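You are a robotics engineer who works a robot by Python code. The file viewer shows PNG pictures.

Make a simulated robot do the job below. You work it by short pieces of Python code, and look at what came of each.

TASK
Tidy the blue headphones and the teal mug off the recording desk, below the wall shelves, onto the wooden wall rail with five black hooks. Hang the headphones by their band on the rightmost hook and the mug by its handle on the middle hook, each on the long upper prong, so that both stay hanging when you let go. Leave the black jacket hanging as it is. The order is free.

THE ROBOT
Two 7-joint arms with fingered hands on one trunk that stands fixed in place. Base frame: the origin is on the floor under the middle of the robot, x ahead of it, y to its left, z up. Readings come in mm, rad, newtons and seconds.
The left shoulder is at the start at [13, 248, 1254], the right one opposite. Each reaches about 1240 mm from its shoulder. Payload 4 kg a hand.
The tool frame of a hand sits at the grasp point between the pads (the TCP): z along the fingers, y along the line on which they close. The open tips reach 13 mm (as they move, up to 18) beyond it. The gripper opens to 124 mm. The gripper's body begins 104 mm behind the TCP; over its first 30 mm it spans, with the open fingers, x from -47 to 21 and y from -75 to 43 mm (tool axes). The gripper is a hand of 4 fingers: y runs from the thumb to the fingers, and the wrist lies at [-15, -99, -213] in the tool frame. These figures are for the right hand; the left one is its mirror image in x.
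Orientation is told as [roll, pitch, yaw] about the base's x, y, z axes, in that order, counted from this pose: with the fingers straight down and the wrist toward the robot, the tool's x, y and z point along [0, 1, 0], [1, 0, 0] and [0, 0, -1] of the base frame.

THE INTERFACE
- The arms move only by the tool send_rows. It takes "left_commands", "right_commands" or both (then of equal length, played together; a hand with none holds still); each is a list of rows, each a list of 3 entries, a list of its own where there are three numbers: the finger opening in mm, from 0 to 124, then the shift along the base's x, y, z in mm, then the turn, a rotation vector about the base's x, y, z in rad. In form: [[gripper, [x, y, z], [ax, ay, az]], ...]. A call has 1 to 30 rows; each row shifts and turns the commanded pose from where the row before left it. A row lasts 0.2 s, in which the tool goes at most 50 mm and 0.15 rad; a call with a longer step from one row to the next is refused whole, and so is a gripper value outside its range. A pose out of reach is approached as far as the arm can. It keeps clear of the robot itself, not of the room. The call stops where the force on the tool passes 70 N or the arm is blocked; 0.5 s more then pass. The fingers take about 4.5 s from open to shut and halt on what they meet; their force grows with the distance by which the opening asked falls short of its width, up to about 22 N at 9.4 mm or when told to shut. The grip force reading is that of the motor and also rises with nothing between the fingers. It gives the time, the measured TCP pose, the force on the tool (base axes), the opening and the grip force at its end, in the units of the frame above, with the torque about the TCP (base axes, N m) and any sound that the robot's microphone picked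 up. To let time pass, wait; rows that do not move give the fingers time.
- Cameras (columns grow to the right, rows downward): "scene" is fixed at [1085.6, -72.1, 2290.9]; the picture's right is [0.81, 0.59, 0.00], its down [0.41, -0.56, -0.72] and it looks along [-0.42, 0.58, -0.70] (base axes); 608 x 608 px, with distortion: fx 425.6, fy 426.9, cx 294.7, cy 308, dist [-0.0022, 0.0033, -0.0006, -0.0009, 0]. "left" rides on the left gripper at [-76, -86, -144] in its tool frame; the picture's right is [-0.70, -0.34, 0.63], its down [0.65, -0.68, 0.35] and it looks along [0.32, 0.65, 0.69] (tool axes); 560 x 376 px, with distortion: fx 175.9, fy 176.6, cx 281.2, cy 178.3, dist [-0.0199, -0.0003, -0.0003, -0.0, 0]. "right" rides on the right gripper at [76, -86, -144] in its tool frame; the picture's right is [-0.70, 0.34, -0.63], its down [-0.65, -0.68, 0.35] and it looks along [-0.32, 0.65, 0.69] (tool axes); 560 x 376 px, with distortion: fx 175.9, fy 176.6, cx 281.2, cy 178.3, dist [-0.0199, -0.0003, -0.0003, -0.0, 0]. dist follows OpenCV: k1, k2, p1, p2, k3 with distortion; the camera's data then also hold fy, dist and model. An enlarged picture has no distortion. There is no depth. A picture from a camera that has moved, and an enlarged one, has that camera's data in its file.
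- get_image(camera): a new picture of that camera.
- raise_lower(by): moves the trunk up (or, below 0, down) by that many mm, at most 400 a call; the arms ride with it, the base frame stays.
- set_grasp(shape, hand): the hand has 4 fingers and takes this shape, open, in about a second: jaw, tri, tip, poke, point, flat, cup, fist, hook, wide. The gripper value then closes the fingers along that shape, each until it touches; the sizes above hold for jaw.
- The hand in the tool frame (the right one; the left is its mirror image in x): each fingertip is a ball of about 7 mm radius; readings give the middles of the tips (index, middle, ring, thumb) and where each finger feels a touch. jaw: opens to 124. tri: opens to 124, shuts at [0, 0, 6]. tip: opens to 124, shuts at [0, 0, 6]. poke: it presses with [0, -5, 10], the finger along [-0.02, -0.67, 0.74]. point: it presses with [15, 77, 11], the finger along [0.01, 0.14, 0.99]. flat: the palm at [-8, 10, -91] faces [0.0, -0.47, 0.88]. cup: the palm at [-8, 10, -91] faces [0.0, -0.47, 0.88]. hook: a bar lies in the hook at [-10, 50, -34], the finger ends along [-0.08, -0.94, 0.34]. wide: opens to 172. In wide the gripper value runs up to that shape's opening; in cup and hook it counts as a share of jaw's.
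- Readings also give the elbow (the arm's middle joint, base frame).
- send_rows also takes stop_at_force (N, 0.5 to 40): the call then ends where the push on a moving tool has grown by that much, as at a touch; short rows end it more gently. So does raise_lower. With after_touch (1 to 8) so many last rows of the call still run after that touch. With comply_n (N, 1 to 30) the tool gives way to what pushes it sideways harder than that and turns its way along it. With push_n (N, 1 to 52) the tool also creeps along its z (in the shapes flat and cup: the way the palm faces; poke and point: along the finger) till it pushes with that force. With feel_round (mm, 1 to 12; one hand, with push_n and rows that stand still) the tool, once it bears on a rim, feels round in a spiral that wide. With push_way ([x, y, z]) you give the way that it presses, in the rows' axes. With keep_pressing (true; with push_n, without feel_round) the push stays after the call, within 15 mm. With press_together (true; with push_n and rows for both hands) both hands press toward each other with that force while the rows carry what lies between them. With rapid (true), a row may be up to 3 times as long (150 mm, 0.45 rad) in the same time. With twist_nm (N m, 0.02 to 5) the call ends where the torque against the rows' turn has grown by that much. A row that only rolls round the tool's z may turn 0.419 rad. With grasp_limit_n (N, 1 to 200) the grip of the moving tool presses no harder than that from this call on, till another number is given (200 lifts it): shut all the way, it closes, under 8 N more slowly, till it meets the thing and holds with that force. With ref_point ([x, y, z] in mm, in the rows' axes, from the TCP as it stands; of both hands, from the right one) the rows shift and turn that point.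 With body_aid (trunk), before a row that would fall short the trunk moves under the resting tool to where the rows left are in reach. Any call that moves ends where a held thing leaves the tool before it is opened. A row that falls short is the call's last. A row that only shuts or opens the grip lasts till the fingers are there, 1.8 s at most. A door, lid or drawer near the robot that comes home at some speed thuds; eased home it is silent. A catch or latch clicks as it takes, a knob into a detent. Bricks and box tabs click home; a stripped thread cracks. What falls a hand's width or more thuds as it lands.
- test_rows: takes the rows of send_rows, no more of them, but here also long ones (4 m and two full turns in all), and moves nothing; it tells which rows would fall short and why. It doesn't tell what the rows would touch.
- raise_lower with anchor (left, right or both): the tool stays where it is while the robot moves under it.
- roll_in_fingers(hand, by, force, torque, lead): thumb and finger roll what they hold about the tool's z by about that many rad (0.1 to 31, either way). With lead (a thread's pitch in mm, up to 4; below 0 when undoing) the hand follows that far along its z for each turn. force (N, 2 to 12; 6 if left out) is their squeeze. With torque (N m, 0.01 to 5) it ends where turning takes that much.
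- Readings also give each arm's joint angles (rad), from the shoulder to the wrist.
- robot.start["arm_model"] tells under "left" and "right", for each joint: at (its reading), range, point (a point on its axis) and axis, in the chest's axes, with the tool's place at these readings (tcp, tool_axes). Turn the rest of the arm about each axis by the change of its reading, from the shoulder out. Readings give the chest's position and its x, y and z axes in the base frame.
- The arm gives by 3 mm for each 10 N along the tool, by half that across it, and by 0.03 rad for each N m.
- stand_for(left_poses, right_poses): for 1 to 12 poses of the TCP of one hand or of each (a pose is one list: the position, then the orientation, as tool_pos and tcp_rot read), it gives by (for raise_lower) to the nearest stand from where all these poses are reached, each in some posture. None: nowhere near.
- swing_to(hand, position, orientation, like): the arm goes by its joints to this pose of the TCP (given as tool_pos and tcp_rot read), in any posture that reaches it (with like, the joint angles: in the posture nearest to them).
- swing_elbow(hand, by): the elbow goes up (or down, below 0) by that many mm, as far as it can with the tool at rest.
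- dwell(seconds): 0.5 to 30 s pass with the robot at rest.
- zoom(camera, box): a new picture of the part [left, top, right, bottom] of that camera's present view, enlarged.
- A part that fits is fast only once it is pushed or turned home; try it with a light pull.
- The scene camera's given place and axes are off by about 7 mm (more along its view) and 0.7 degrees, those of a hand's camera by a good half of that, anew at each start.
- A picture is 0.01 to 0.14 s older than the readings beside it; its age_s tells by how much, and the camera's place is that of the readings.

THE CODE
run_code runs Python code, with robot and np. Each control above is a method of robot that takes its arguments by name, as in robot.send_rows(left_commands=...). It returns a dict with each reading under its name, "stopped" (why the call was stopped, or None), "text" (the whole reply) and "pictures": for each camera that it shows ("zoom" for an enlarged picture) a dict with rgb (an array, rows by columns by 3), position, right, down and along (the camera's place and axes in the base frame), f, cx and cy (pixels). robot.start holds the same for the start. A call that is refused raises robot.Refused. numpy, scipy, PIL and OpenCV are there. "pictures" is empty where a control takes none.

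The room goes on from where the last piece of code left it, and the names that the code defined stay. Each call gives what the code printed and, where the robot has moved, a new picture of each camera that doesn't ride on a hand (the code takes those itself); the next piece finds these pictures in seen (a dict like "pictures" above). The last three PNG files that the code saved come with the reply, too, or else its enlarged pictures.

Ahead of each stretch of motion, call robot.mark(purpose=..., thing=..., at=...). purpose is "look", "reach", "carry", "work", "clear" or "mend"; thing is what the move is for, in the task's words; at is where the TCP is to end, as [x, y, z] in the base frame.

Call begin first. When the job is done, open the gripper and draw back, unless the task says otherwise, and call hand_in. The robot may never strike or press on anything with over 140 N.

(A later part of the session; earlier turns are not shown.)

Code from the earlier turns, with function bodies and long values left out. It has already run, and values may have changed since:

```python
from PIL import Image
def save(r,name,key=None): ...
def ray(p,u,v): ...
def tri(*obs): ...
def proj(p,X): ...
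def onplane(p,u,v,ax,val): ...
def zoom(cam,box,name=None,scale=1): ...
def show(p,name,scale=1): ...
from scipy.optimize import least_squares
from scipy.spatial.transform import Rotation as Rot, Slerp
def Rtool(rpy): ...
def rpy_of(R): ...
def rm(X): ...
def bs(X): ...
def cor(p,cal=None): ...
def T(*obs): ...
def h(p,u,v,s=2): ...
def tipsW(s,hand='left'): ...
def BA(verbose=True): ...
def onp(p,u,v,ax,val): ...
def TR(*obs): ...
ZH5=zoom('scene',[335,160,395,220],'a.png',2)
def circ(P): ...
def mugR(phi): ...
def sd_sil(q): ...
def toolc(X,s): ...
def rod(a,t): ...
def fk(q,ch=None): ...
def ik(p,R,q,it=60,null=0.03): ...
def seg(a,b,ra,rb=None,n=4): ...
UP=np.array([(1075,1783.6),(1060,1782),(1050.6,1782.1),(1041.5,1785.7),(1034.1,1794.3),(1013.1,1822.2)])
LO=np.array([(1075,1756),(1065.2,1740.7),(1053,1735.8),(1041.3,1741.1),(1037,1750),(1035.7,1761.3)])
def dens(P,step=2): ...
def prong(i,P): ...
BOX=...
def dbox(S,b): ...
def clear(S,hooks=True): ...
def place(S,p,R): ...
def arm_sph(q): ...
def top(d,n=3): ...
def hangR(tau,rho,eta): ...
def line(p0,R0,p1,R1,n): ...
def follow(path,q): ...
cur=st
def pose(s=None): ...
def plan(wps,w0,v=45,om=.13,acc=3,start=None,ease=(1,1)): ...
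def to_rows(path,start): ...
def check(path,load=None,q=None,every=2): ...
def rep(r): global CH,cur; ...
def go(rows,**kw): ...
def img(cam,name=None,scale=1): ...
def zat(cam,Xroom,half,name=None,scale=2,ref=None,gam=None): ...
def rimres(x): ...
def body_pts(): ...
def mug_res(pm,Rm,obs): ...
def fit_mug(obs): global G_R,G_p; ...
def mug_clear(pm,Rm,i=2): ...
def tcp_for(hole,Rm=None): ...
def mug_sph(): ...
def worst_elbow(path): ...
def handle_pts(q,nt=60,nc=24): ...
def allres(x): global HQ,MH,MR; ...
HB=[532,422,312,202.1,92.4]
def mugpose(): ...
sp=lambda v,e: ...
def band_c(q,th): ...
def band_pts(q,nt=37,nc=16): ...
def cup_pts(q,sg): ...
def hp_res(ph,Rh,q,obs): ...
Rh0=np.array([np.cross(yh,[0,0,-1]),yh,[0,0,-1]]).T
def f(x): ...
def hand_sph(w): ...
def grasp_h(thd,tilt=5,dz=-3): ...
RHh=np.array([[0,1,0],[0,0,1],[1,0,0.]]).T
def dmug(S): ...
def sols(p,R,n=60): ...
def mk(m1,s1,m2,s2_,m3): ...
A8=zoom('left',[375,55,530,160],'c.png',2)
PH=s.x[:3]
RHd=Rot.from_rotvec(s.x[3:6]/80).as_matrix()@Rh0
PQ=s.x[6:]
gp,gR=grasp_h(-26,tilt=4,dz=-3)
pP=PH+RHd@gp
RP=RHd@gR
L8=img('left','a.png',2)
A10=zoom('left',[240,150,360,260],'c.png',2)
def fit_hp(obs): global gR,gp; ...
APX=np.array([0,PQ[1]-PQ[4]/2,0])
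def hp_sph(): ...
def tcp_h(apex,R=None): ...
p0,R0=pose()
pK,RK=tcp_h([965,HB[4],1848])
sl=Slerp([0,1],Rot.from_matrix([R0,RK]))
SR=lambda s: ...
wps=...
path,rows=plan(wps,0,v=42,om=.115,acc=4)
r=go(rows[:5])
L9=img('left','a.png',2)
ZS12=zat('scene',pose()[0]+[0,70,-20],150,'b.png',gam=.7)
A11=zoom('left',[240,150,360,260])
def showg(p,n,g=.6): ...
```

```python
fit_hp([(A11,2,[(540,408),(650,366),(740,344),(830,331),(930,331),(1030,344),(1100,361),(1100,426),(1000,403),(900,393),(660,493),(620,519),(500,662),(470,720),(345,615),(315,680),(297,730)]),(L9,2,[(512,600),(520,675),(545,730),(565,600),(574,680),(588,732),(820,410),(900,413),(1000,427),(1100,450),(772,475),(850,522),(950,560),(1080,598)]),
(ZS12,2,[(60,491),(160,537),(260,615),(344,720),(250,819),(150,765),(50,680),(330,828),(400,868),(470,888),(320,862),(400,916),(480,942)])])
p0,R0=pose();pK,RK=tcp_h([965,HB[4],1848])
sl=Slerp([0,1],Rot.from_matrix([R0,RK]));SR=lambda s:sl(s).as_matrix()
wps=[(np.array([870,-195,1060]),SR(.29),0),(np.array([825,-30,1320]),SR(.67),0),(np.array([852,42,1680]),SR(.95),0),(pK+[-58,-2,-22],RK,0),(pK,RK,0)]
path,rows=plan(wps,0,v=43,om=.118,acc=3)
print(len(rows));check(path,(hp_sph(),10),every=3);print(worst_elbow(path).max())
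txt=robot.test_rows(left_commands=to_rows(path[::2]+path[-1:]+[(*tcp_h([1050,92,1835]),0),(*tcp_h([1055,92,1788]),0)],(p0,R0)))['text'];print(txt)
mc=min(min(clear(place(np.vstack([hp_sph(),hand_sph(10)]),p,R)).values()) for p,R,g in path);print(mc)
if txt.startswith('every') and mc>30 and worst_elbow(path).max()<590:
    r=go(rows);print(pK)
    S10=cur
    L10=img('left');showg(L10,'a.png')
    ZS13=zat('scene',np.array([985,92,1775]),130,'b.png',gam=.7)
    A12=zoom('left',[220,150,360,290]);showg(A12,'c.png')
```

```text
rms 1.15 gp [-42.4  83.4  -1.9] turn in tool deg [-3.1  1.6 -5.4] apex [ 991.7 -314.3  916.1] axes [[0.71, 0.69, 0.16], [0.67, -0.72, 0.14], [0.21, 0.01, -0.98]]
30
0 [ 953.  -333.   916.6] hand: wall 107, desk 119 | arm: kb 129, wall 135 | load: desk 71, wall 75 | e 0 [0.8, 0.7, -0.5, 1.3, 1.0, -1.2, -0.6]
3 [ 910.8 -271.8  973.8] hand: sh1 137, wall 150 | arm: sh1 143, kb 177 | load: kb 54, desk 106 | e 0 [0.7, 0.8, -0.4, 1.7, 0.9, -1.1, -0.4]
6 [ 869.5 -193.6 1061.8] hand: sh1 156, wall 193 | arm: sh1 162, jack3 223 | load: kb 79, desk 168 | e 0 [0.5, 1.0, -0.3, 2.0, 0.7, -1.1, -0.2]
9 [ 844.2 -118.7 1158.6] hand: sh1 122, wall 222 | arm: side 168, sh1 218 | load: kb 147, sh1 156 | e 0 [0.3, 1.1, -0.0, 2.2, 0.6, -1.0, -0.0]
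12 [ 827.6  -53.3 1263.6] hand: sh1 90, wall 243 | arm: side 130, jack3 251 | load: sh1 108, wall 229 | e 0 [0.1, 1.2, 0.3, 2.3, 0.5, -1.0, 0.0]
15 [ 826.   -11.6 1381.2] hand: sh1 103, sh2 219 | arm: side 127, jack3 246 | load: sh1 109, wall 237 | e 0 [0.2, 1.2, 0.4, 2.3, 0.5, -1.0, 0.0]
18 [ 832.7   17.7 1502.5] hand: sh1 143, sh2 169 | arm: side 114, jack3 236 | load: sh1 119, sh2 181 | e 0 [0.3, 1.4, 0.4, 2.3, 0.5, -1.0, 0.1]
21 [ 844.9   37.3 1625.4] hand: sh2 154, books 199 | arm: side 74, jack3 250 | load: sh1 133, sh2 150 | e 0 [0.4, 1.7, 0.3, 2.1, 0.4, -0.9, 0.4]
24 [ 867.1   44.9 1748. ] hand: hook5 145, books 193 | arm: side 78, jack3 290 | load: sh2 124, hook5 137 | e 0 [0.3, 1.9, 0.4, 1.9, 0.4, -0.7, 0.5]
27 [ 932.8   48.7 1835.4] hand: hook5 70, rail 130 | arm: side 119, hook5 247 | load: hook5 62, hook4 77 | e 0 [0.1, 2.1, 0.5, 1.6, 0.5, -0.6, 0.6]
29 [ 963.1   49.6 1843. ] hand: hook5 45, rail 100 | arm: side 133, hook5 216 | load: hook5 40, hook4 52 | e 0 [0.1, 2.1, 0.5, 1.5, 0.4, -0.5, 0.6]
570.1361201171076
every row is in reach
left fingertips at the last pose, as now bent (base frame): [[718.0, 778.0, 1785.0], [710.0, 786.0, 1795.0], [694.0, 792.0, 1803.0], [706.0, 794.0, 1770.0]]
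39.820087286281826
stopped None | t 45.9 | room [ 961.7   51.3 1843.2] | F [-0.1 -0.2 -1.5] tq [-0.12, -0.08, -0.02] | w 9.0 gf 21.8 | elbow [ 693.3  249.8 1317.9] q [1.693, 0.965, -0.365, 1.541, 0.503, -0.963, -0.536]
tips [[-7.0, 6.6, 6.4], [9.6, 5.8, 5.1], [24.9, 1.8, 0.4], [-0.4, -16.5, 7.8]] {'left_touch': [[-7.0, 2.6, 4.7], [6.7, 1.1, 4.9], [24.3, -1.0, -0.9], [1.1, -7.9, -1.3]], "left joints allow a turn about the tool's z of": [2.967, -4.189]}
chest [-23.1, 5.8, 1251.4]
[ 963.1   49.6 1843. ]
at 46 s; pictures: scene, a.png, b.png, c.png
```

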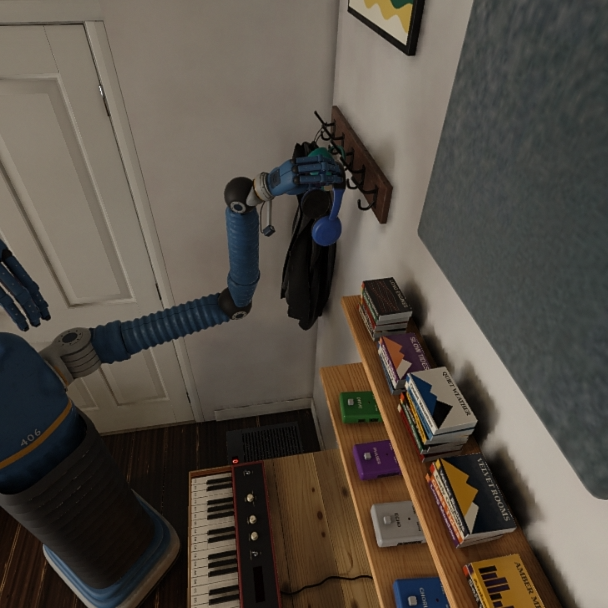

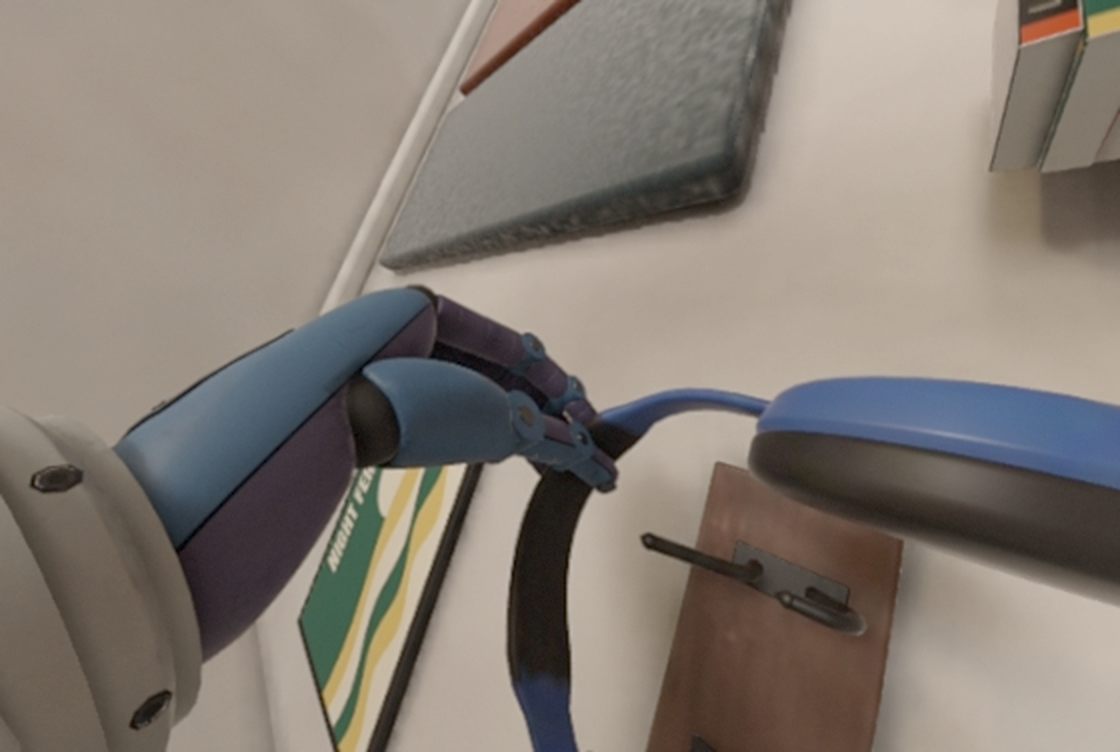

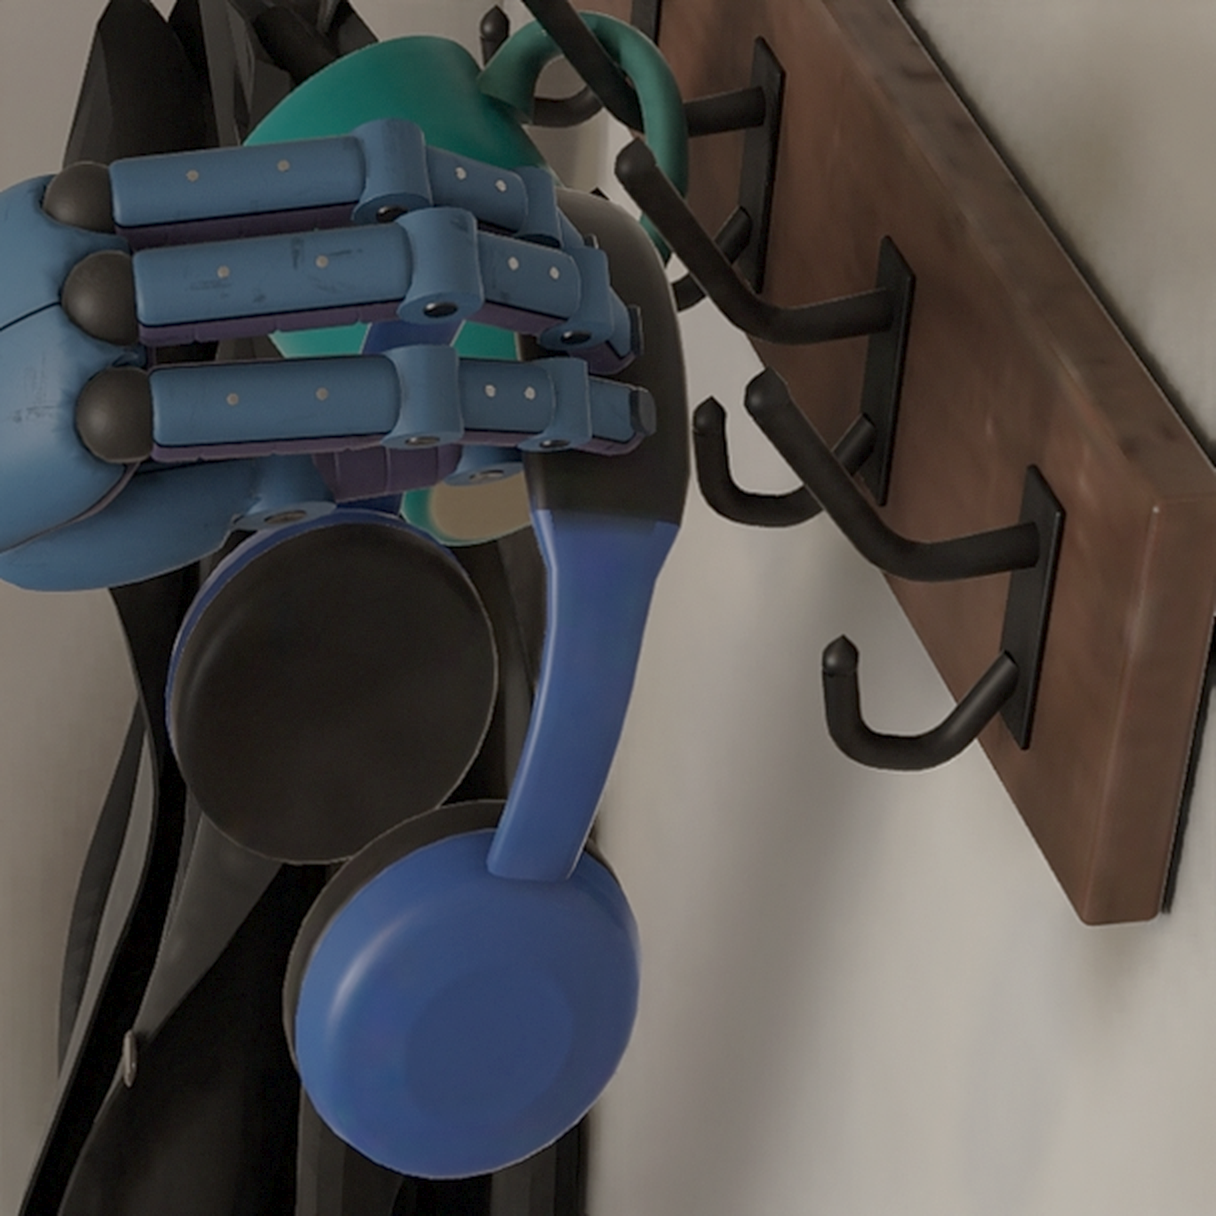

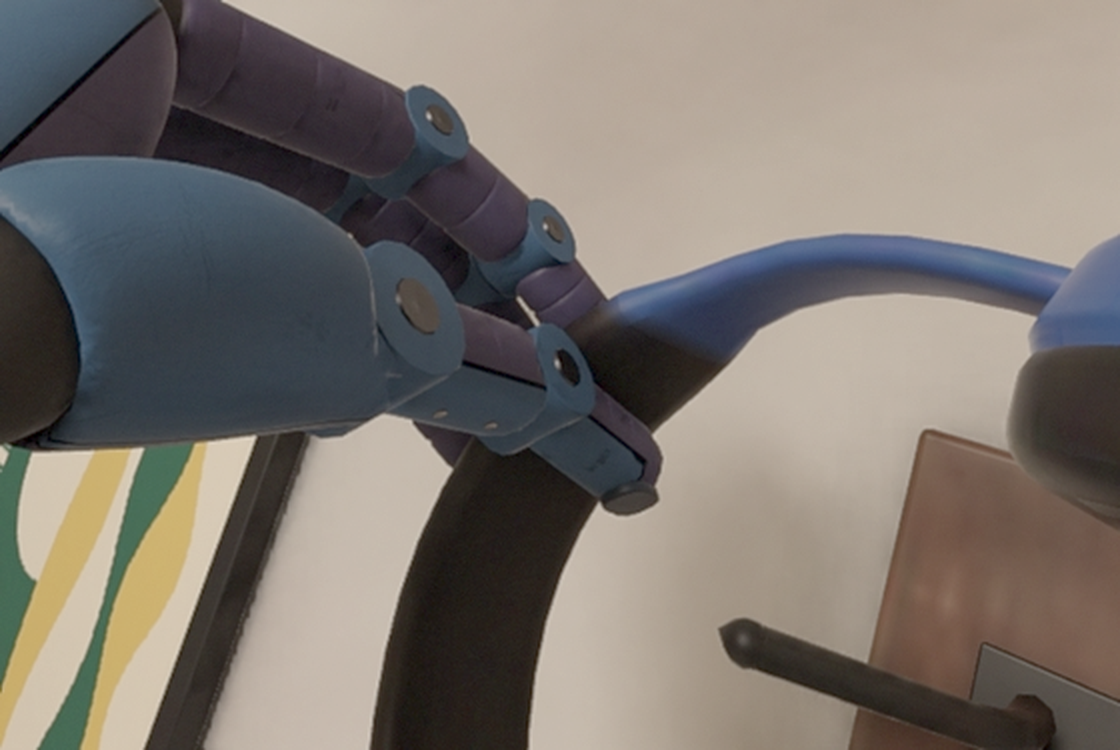

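```python
print('tip5',*TR(h(A12,720,629),h(A8,1006,581),h(ZH5,364,318)))
OB10=[(A12,2,[(585,317),(680,276),(760,250),(840,235),(930,238),(1020,255),(1010,307),(900,293),(830,299),(710,380),(670,412),(575,540),(545,610),(530,700),(440,498),(405,580),(378,690)]),(L10,2,[(507,620),(512,680),(528,728),(567,620),(570,680),(573,732),(800,385),(880,377),(1000,383),(1100,396),(749,460),(800,504),(950,556),(1080,596)]),
(ZS13,2,[(690,400),(690,470),(672,280),(630,212),(520,345),(528,480),(645,635),(625,715),(603,790),(545,640),(527,740),(167,700),(210,580),(340,510),(460,565),(497,670),(465,780),(310,863),(205,812),(283,1000),(330,880),(470,801),(639,980),(590,1110),(445,1178),(330,1120)])]
ph,Rh=fit_hp(OB10);print(hp_res(ph,Rh,PQ,OB10))
def f2(x):
    return np.r_[hp_res(ph+x[:3],Rot.from_rotvec(x[3:6]/80).as_matrix()@Rh,x[12:],OB10),f(x[6:])]
s=least_squares(f2,np.r_[np.full(6,.1),PH,Rot.from_matrix(RHd@Rh0.T).as_rotvec()*80,PQ],loss='soft_l1',max_nfev=15)
PQ=s.x[12:];print(PQ);APX=np.array([0,PQ[1]-PQ[4]/2,0])
ph,Rh=fit_hp(OB10)
print('rot to upright',np.degrees(Rot.from_matrix(RHh@Rh.T).as_rotvec()))
for n,o in {'pip':[h(ZS13,422,441),h(A12,439,117)],'dip':[h(ZS13,553,443),h(A12,553,229)],'tmcp':[h(ZS13,284,517),h(A12,416,305)],'tip':[h(ZS13,488,474),h(A12,565,366)]}.items():
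    X,e=T(*o);print(n,toolc(X,cur),e)
```

```text
tip5 [1014.7   89.8 1828.3] [0.8 0.7 0.9]
rms 2.33 gp [-36.   76.6  -6.3] turn in tool deg [ 8.1 -7.   1.6] apex [ 970.3   86.9 1854.7] axes [[0.0, 1.0, 0.03], [0.2, -0.03, 0.98], [0.98, 0.01, -0.2]]
[-2.7 -3.8 -2.7 -2.3 -2.7 -2.7 -0.7  2.   1.5  3.7  3.5  1.6  0.7  1.  -1.3 -0.9 -0.2  1.   1.6  1.3 -2.8 -1.5 -2.  -2.6 -1.4  0.8  3.9 -1.4  0.1 -0.7 -0.6
  0.4  1.  -0.9 -1.7  1.7  1.9 -0.4 -1.4 -0.4 -2.2 -0.1  3.9  0.4 -3.9 -6.9 -5.4 -0.9  4.7  5.7  1.3  1.5  1.5 -3.9 -1.5  0.3 -0.7]
[ 76.6  92.5   2.1  35.5   9.8  10.3   5.1  63.1 -41.8  18.4  41.1  36.9  30.9]
rms 1.98 gp [-36.1  76.3  -6.1] turn in tool deg [ 0.3 -0.1 -0.2] apex [ 969.9   87.1 1854. ] axes [[-0.0, 1.0, 0.03], [0.2, -0.03, 0.98], [0.98, 0.01, -0.2]]
rot to upright [ -1.6 -11.7  -0.3]
pip [-19.   38.  -38.6] [0.1 0.1]
dip [-16.2  23.9 -10.1] [0.2 0.2]
tmcp [-14.4  -7.4 -57.4] [0. 0.]
tip [ -9.9  -5.1 -16.5] [0.1 0.1]
at 46 s; pictures: none, as the robot has not moved
```

```python
OBb=[(A12,2,OB10[0][2]),(L10,2,OB10[1][2][:6]),(ZS13,2,OB10[2][2][:11])]
def f3(x):
    q=PQ.copy();q[[3,4,5,6,12]]=x[6:]
    return np.r_[hp_res(ph+x[:3],Rot.from_rotvec(x[3:6]/80).as_matrix()@Rh,q,OBb),x[:6]*.08,(x[6:]-PQ[[3,4,5,6,12]])*.1]
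s=least_squares(f3,np.r_[np.full(6,.1),PQ[[3,4,5,6,12]]],loss='soft_l1',max_nfev=30)
print(s.x,np.sqrt(np.mean(s.fun**2)));PQ=PQ.copy();PQ[[3,4,5,6,12]]=s.x[6:]
ph=ph+s.x[:3];Rh=Rot.from_rotvec(s.x[3:6]/80).as_matrix()@Rh;pt,Rt=pose();gR=Rh.T@Rt;gp=Rh.T@(pt-ph)
APX=np.array([0,PQ[1]-PQ[4]/2,0]);print('apex',ph+Rh@APX,'gp',gp,'rot to upright',np.degrees(Rot.from_matrix(RHh@Rh.T).as_rotvec()))
RHf=rod([0,1,0],np.radians(8))@RHh
def hp_clear(ap,R):
    ph_=np.array(ap,float)-R@APX;B=band_pts(PQ,91,32).reshape(-1,3)@R.T+ph_;C=np.vstack([cup_pts(PQ,1),cup_pts(PQ,-1)])@R.T+ph_
    d={'prong':np.linalg.norm(prong(4,UP)[:,None]-B,axis=2).min()-4.8,'plate':1076.5-B[:,0].max()}
    c=clear(np.c_[C,np.full(len(C),3)]);d['cups']=min(c.values());d['hook4']=np.linalg.norm(np.vstack([prong(3,UP),prong(3,LO)])[:,None]-B[::5],axis=2).min()-4.8
    return d
for ap in [(1000,91,1846),(1025,91,1842),(1045,91,1830),(1052,91,1812),(1055,91,1800),(1056,91,1795),(1056,91,1791),(1056,91,1788)]:
    print(ap,top(hp_clear(ap,RHf),4),'|',top(clear(place(hand_sph(10),*tcp_h(ap,RHf))),2),'| open',top(clear(place(hand_sph(40),*tcp_h(ap,RHf))),2))
```

```text
[ 1.5  3.5 -1.1  3.  -1.2  0.1 36.1  8.6 10.4  3.9 31.5] 0.7752382437481831
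apex [ 970.2   87.3 1853.6] gp [-36.7  78.7  -6.9] rot to upright [ -3.8 -10.8  -0.6]
(1000, 91, 1846) prong 19, cups 38, hook4 41, plate 58 | hook5 22, rail 71 | open hook5 14, rail 70
(1025, 91, 1842) prong 18, cups 27, hook4 33, plate 33 | hook5 13, rail 46 | open hook5 8, rail 45
(1045, 91, 1830) plate 13, cups 14, prong 15, hook4 28 | hook5 10, rail 26 | open hook5 6, rail 25
(1052, 91, 1812) plate 6, prong 9, cups 17, hook4 28 | hook5 12, rail 19 | open hook5 7, rail 18
(1055, 91, 1800) plate 3, prong 5, cups 16, hook4 30 | hook5 14, rail 16 | open hook5 6, rail 15
(1056, 91, 1795) plate 2, prong 2, cups 15, hook4 30 | hook5 12, rail 15 | open hook5 5, rail 14
(1056, 91, 1791) prong 0, plate 2, cups 15, hook4 31 | hook5 11, rail 15 | open hook5 5, rail 14
(1056, 91, 1788) prong -2, plate 2, cups 15, hook4 32 | hook5 10, rail 15 | open hook5 5, rail 14
at 46 s; pictures: none, as the robot has not moved
```

```python
RHf=rod([0,1,0],np.radians(-1.5))@Rh
aps=[(1000,87,1850),(1028,87,1843),(1046,87,1828),(1052,87,1810),(1054,87,1798),(1054.5,87,1790)]
for ap in aps: print(ap,top(hp_clear(ap,RHf),4),'|',top(clear(place(hand_sph(10),*tcp_h(ap,RHf))),2),'| open',top(clear(place(hand_sph(40),*tcp_h(ap,RHf))),2))
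path,rows=plan([(*tcp_h(x,RHf),0) for x in aps],0,v=9,acc=1)
print(len(rows))
robot.mark(purpose='carry',thing='blue headphones',at=bs(path[-1][0]).tolist())
r=go(rows,stop_at_force=3.5);print(path[-1][0])
pt,Rt=pose();Rh=Rt@gR.T;ph=pt-Rh@gp;print('apex',ph+Rh@APX)
ZS14=zat('scene',np.array([1040,92,1765]),110,'b.png',gam=.7)
A13=zoom('left',[220,170,380,320]);showg(A13,'c.png')
```

```text
(1000, 87, 1850) prong 23, cups 35, hook4 40, plate 58 | hook5 25, rail 71 | open hook5 15, rail 70
(1028, 87, 1843) prong 20, cups 23, plate 30, hook4 32 | hook5 15, rail 43 | open hook5 9, rail 42
(1046, 87, 1828) plate 12, prong 15, cups 16, hook4 27 | hook5 13, rail 25 | open hook5 8, rail 24
(1052, 87, 1810) plate 6, prong 9, cups 17, hook4 27 | hook5 15, rail 19 | open hook5 10, rail 18
(1054, 87, 1798) prong 3, plate 4, cups 20, hook4 29 | hook5 15, rail 17 | open hook5 7, rail 16
(1054.5, 87, 1790) prong -1, plate 3, cups 19, hook4 30 | hook5 13, rail 16 | open hook5 7, rail 16
15
stopped None | t 52.1 | room [1047.    51.1 1779.9] | F [0.8 0.5 0.4] tq [-0.01, -0.06, -0.04] | w 6.5 gf 21.8 | elbow [ 694.5  269.1 1274.6] q [1.536, 1.007, -0.325, 1.464, 0.524, -0.742, -0.555]
tips [[-8.0, 7.0, 4.3], [9.2, 7.2, 6.0], [25.8, 3.4, 0.8], [-0.3, -15.9, 8.0]] {'left_touch': [[-8.4, 2.1, 5.1], [7.4, 2.1, 5.1], [25.2, -1.1, 0.4], [-0.7, -7.2, -0.5]], "left joints allow a turn about the tool's z of": [2.967, -4.363]}
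chest [-23.1, 6.1, 1251.5]
[1046.4   50.9 1779.3]
apex [1055.1   87.2 1790.5]
at 52 s; pictures: scene, b.png, c.png
```

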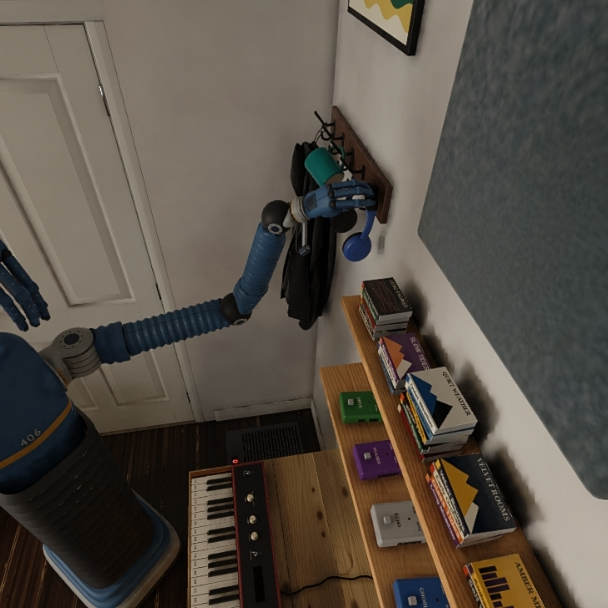

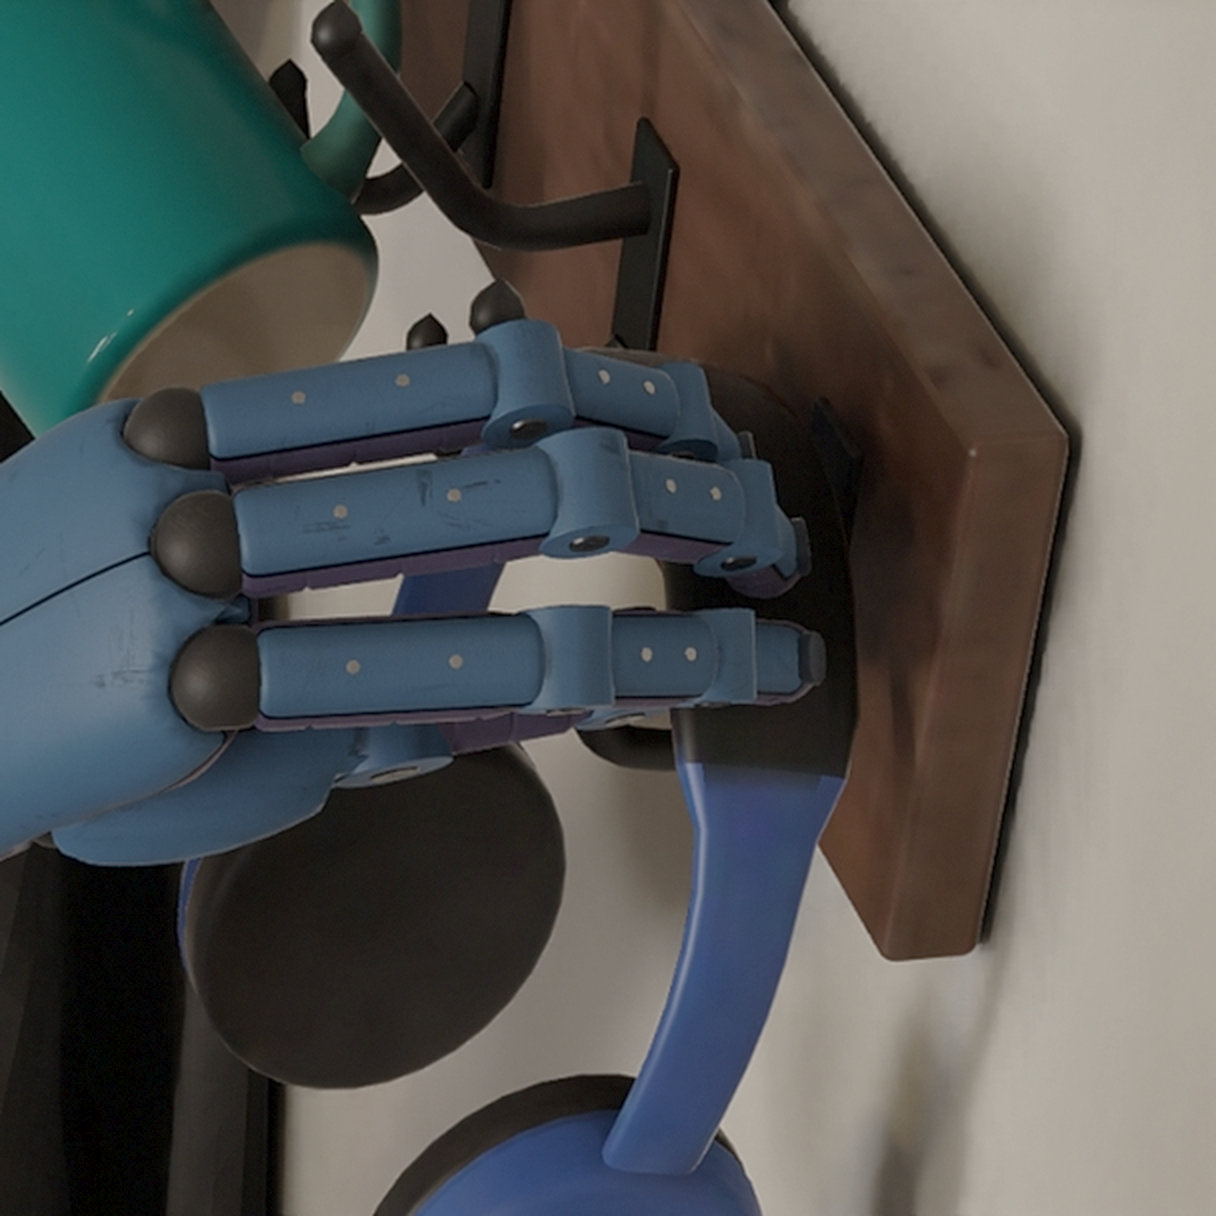

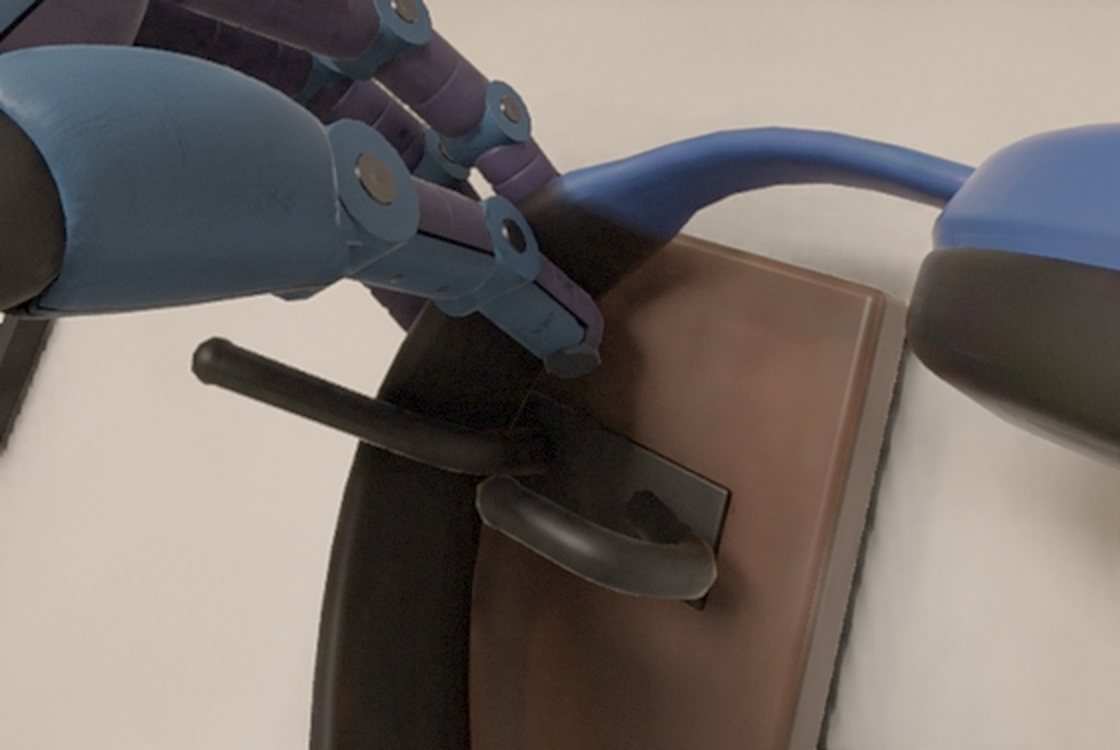

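```python
p0,R0=pose()
pEnd=p0+[-210,-30,-10]
robot.mark(purpose='clear',thing='blue headphones',at=bs(pEnd).tolist())
r=go([[35,[0,0,0],[0,0,0]]])
ZS15=zat('scene',np.array([1040,92,1745]),130,'b.png',gam=.7)
A14=zoom('left',[220,170,380,320]);showg(A14,'c.png')
p0,R0=pose()
path,rows=plan([(p0+[-30,-2,0],R0,36),(p0+[-85,-12,-2],R0,44),(pEnd,R0,70)],35,v=32,acc=4)
check(path,every=1);print(robot.test_rows(left_commands=rows)['text'])
```

```text
stopped None | t 53.9 | room [1046.8   50.9 1779.8] | F [ 0.1 -0.   0.1] tq [0.0, 0.0, -0.01] | w 35.3 gf 0.0 | elbow [ 694.5  269.1 1274.6] q [1.538, 1.007, -0.325, 1.464, 0.524, -0.745, -0.555]
tips [[-7.6, 25.6, 4.8], [9.3, 25.3, 5.3], [25.4, 24.8, 0.3], [0.5, -25.9, 6.5]] {'left_mean force': [0.13, 0.35, 0.14], 'right_mean force': [-0.09, -0.05, -0.07], "left joints allow a turn about the tool's z of": [2.967, -4.363]}
chest [-23.2, 5.9, 1251.4]
0 [1040.7   50.7 1779.8] hand: hook5 9, rail 22 | arm: hook5 162, jack3 169  | e 0 [1.5, 1.0, -0.3, 1.5, 0.5, -0.7, -0.5]
1 [1028.6   49.9 1779.8] hand: hook5 13, rail 34 | arm: jack3 168, hook5 174  | e 0 [1.5, 1.0, -0.3, 1.5, 0.5, -0.8, -0.5]
2 [1010.5   48.2 1779.8] hand: hook5 21, rail 52 | arm: jack3 167, hook5 191  | e 0 [1.5, 1.0, -0.3, 1.6, 0.5, -0.8, -0.5]
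3 [ 986.7   43.8 1779. ] hand: hook5 40, rail 76 | arm: jack3 166, hook5 213  | e 0 [1.5, 1.0, -0.3, 1.6, 0.5, -0.8, -0.5]
4 [ 956.9   38.1 1777.6] hand: hook5 67, rail 105 | arm: jack3 165, jack2 234  | e 0 [1.5, 1.0, -0.3, 1.7, 0.5, -0.9, -0.4]
5 [ 927.    33.4 1776.1] hand: hook5 95, rail 135 | arm: jack3 164, jack2 239  | e 0 [1.5, 1.0, -0.3, 1.7, 0.4, -1.0, -0.4]
6 [ 897.    28.9 1774.3] hand: hook5 124, books 155 | arm: jack3 164, jack2 242  | e 0 [1.5, 1.0, -0.3, 1.8, 0.4, -1.0, -0.4]
7 [ 873.    25.6 1772.7] hand: hook5 147, books 164 | arm: jack3 164, jack2 244  | e 0 [1.5, 1.0, -0.3, 1.9, 0.4, -1.1, -0.3]
8 [ 855.    23.3 1771.3] hand: hook5 164, books 172 | arm: jack3 164, jack2 245  | e 0 [1.5, 1.0, -0.3, 1.9, 0.4, -1.1, -0.3]
9 [ 843.    21.8 1770.4] hand: hook5 175, books 178 | arm: jack3 164, jack2 245  | e 0 [1.5, 1.0, -0.3, 1.9, 0.4, -1.1, -0.3]
10 [ 837.    21.1 1769.9] hand: hook5 181, books 182 | arm: jack3 164, jack2 244  | e 0 [1.5, 1.0, -0.3, 1.9, 0.4, -1.1, -0.3]
every row is in reach
left fingertips at the last pose, as now bent (base frame): [[596.0, 594.0, 1784.0], [587.0, 603.0, 1795.0], [574.0, 609.0, 1806.0], [571.0, 624.0, 1750.0]]
at 54 s; pictures: scene, b.png, c.png
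```

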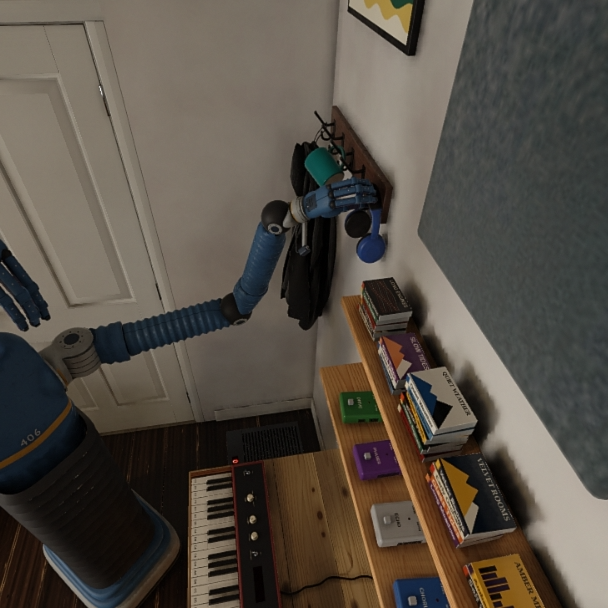

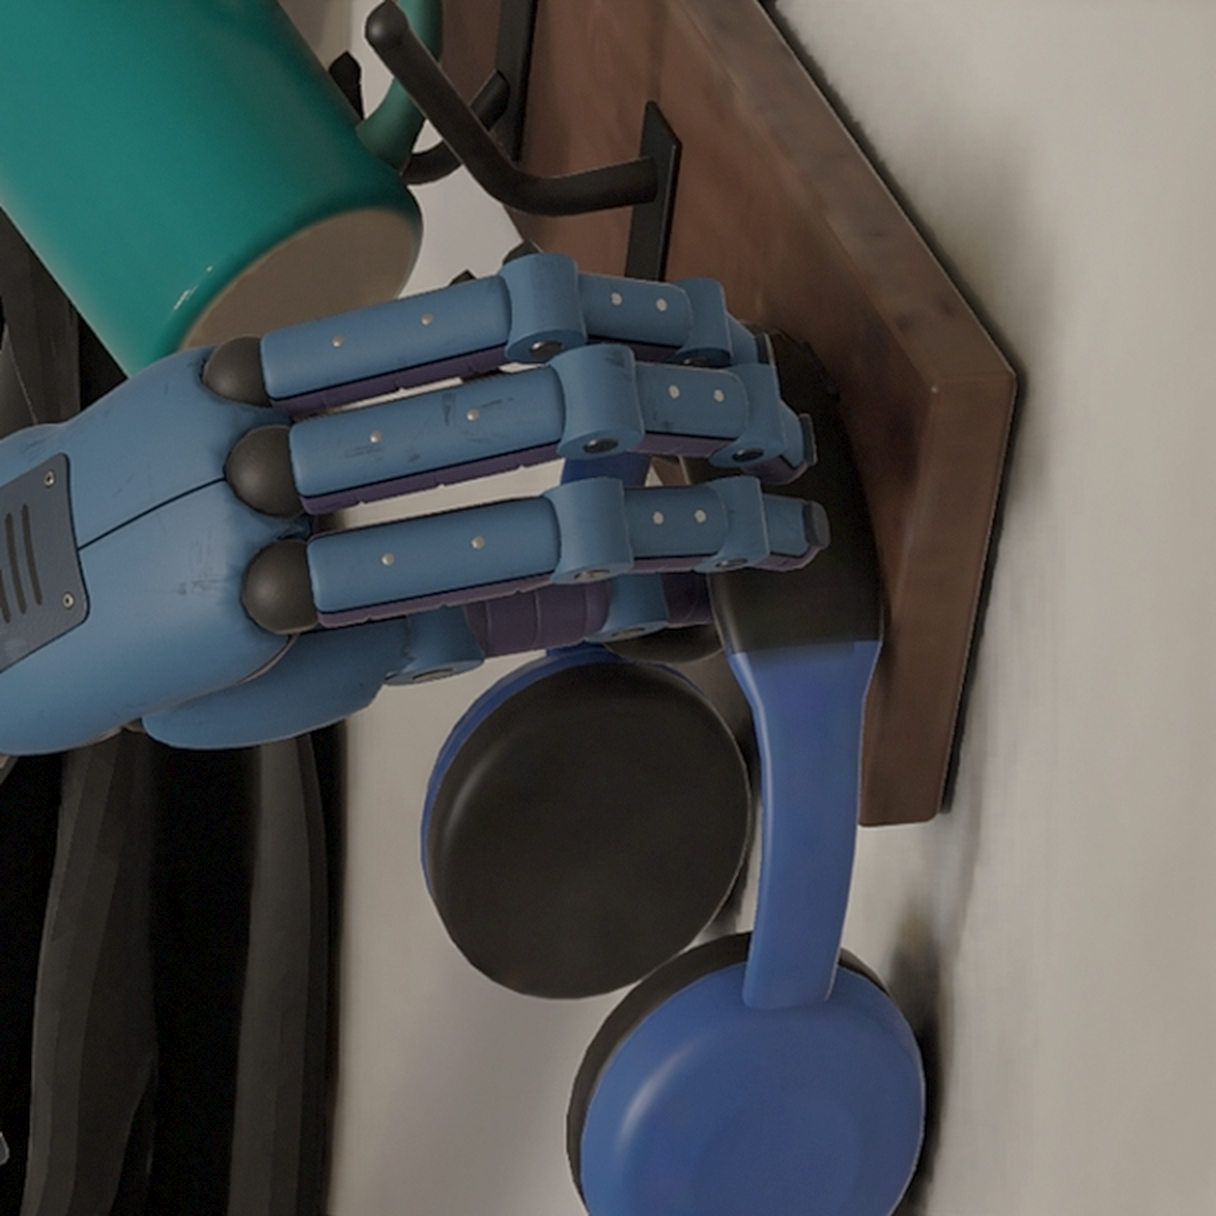

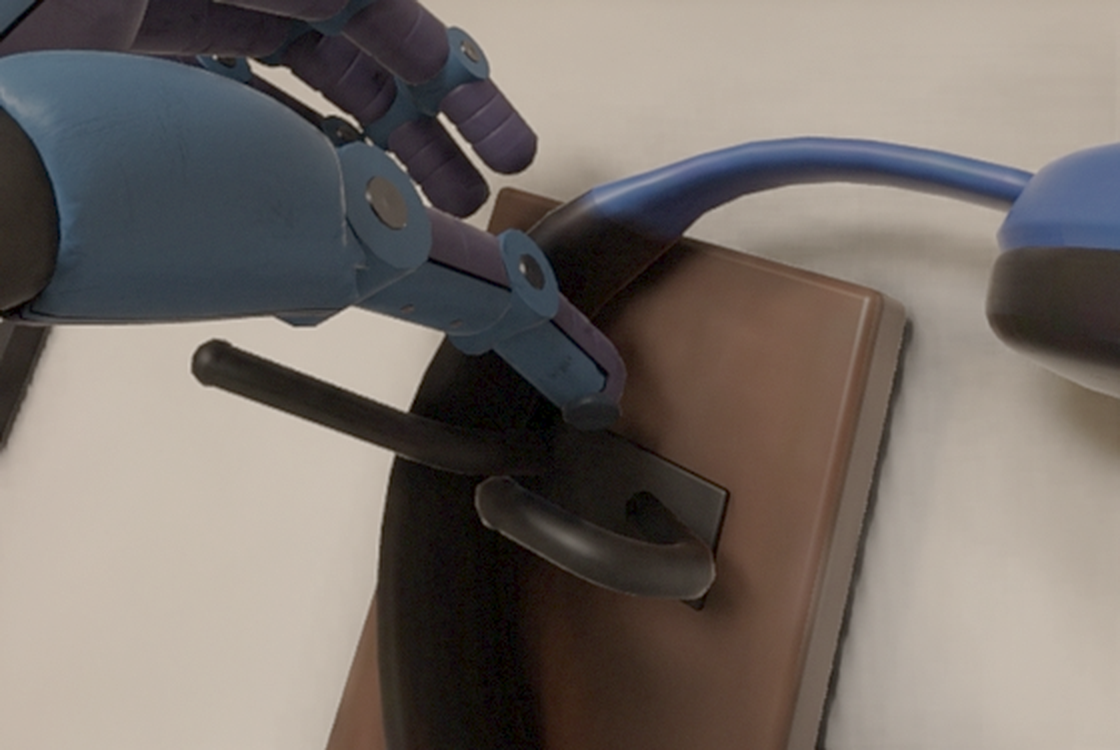

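```python
robot.mark(purpose='clear',thing='blue headphones',at=bs(pEnd).tolist())
r=go(rows);print(r['text'])
ZF=zoom('scene',[275,95,420,275]);showg(ZF,'a.png',.7)
LF=img('left');showg(LF,'b.png',.7)
ZF2=zoom('scene',[180,420,400,608],'c.png',1.5)
```

```text
stopped None | t 56.7 | room [ 838.4   20.6 1770.2] | F [0.7 0.  0.3] tq [-0.01, -0.03, 0.04] | w 69.3 gf 0.0 | elbow [ 691.8  283.1 1263.4] q [1.501, 1.033, -0.288, 1.932, 0.401, -1.143, -0.318]
tips [[-8.0, 42.0, 5.1], [9.2, 41.7, 5.5], [25.6, 42.3, 0.1], [0.4, -43.2, 4.9]] {"left joints allow a turn about the tool's z of": [3.491, -4.538]}
chest [-23.8, 4.9, 1250.7]
clock: 56.7
left_tool_pos: [578.3, 607.4, 1770.2]
left_tcp_rot: [1.623, -0.86, -0.827]
left_ft_force: [0.5, 0.5, 0.3]
left_torque: [0.01, -0.03, 0.04]
left_width: 69.3
left_gripper_force: 0.0
left_shape: jaw
left_fingertips: [[-8.0, 42.0, 5.1], [9.2, 41.7, 5.5], [25.6, 42.3, 0.1], [0.4, -43.2, 4.9]]
left_joint angles: [1.501, 1.033, -0.288, 1.932, 0.401, -1.143, -0.318]
left_elbow: [289.0, 689.3, 1263.4]
right_tool_pos: [432.3, 80.2, 1831.7]
right_tcp_rot: [-0.001, 0.001, 0.0]
right_ft_force: [-0.5, 0.0, -0.4]
right_torque: [0.01, -0.01, 0.0]
right_width: 123.8
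right_gripper_force: 0.1
right_shape: jaw
right_fingertips: [[7.5, 69.3, 4.3], [-9.5, 69.2, 5.8], [-26.0, 70.4, -0.2], [0.1, -69.1, 0.8]]
right_joint angles: [2.672, 0.133, -1.354, 1.016, 1.829, -2.019, 0.991]
right_elbow: [248.0, -281.7, 1715.8]
left joints allow a turn about the tool's z of: [3.491, -4.538]
trunk travel left (down, up): [-410.0, 68.0]
chest position: [-23.8, 4.9, 1250.7]
chest axes: [[0.9999, -0.0001, -0.0162], [0.0, 1.0, -0.0038], [0.0162, 0.0038, 0.9999]]
at 57 s; pictures: scene, a.png, b.png, c.png
```

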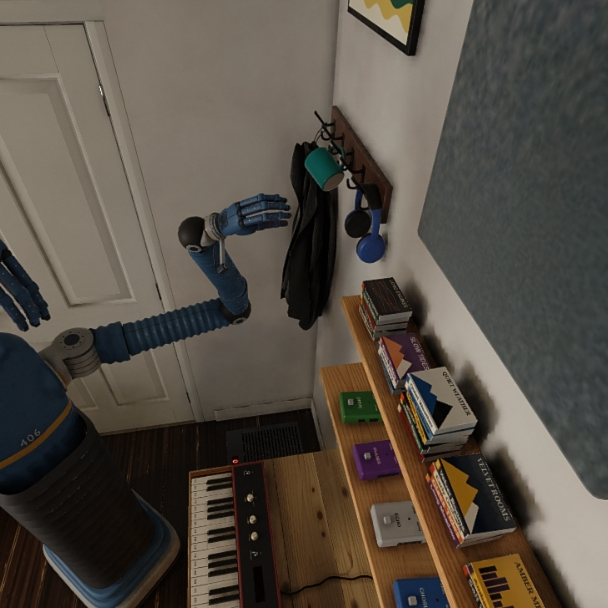

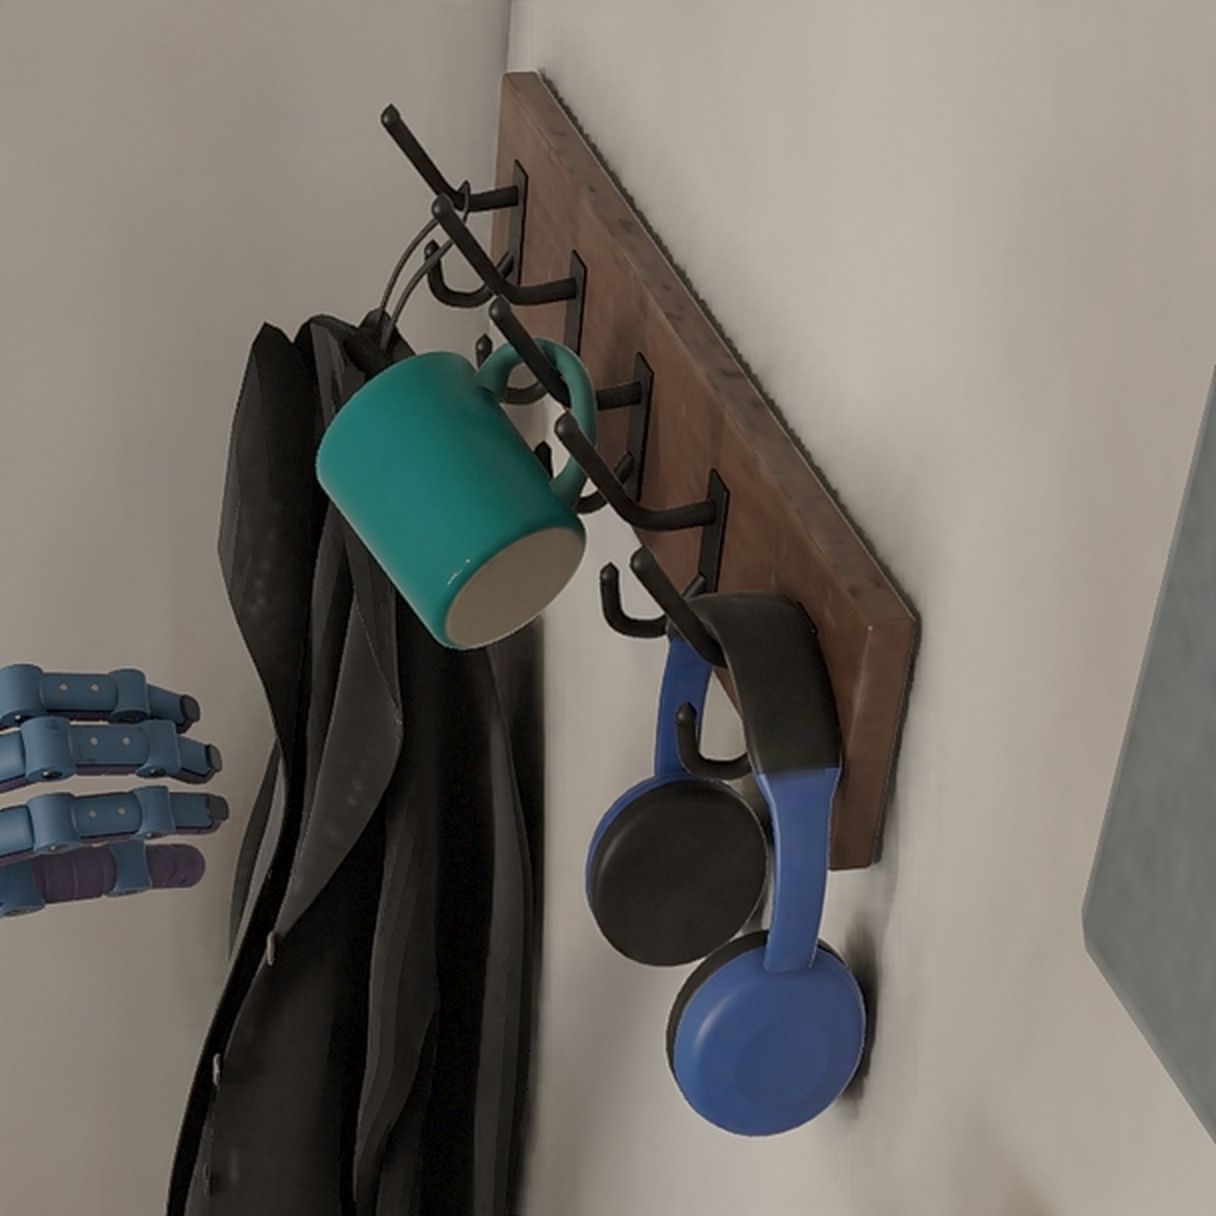

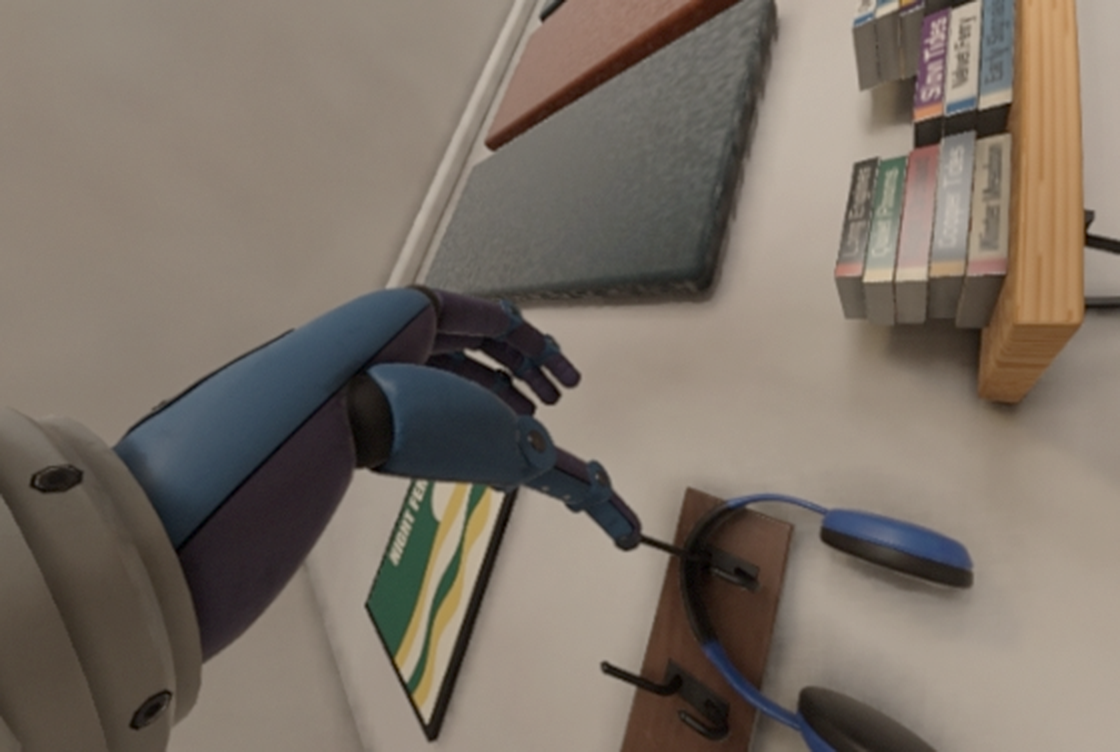

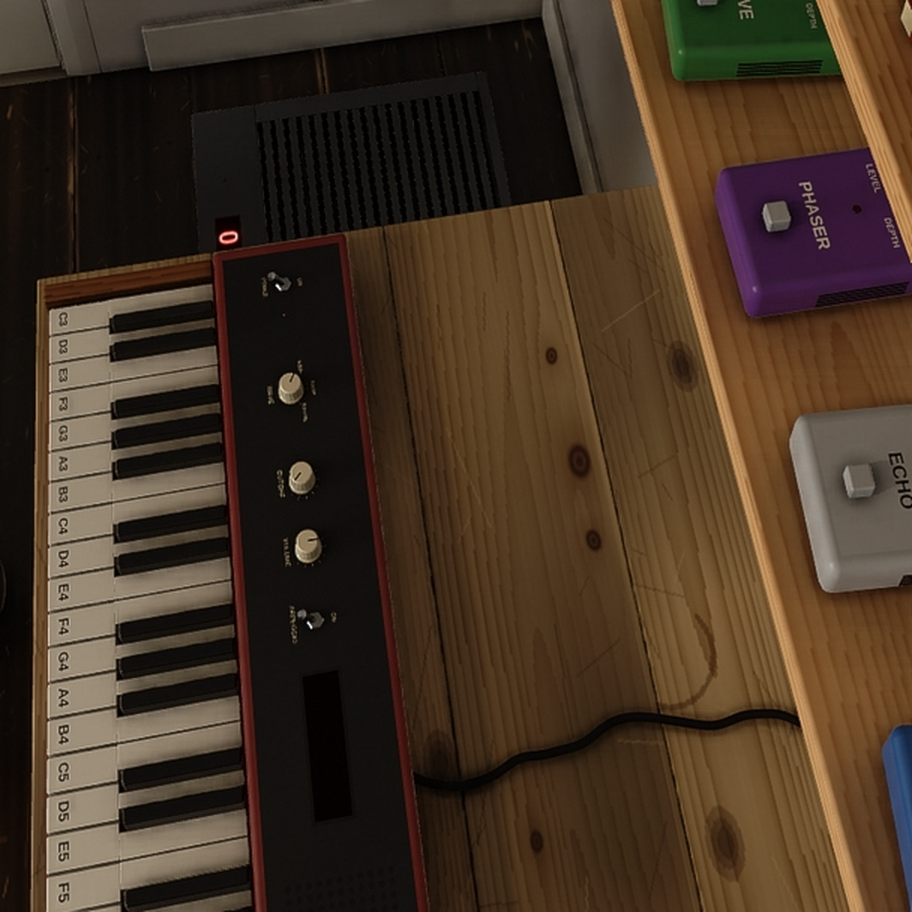

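Request:
hand_in()

```text
Handed in.
```

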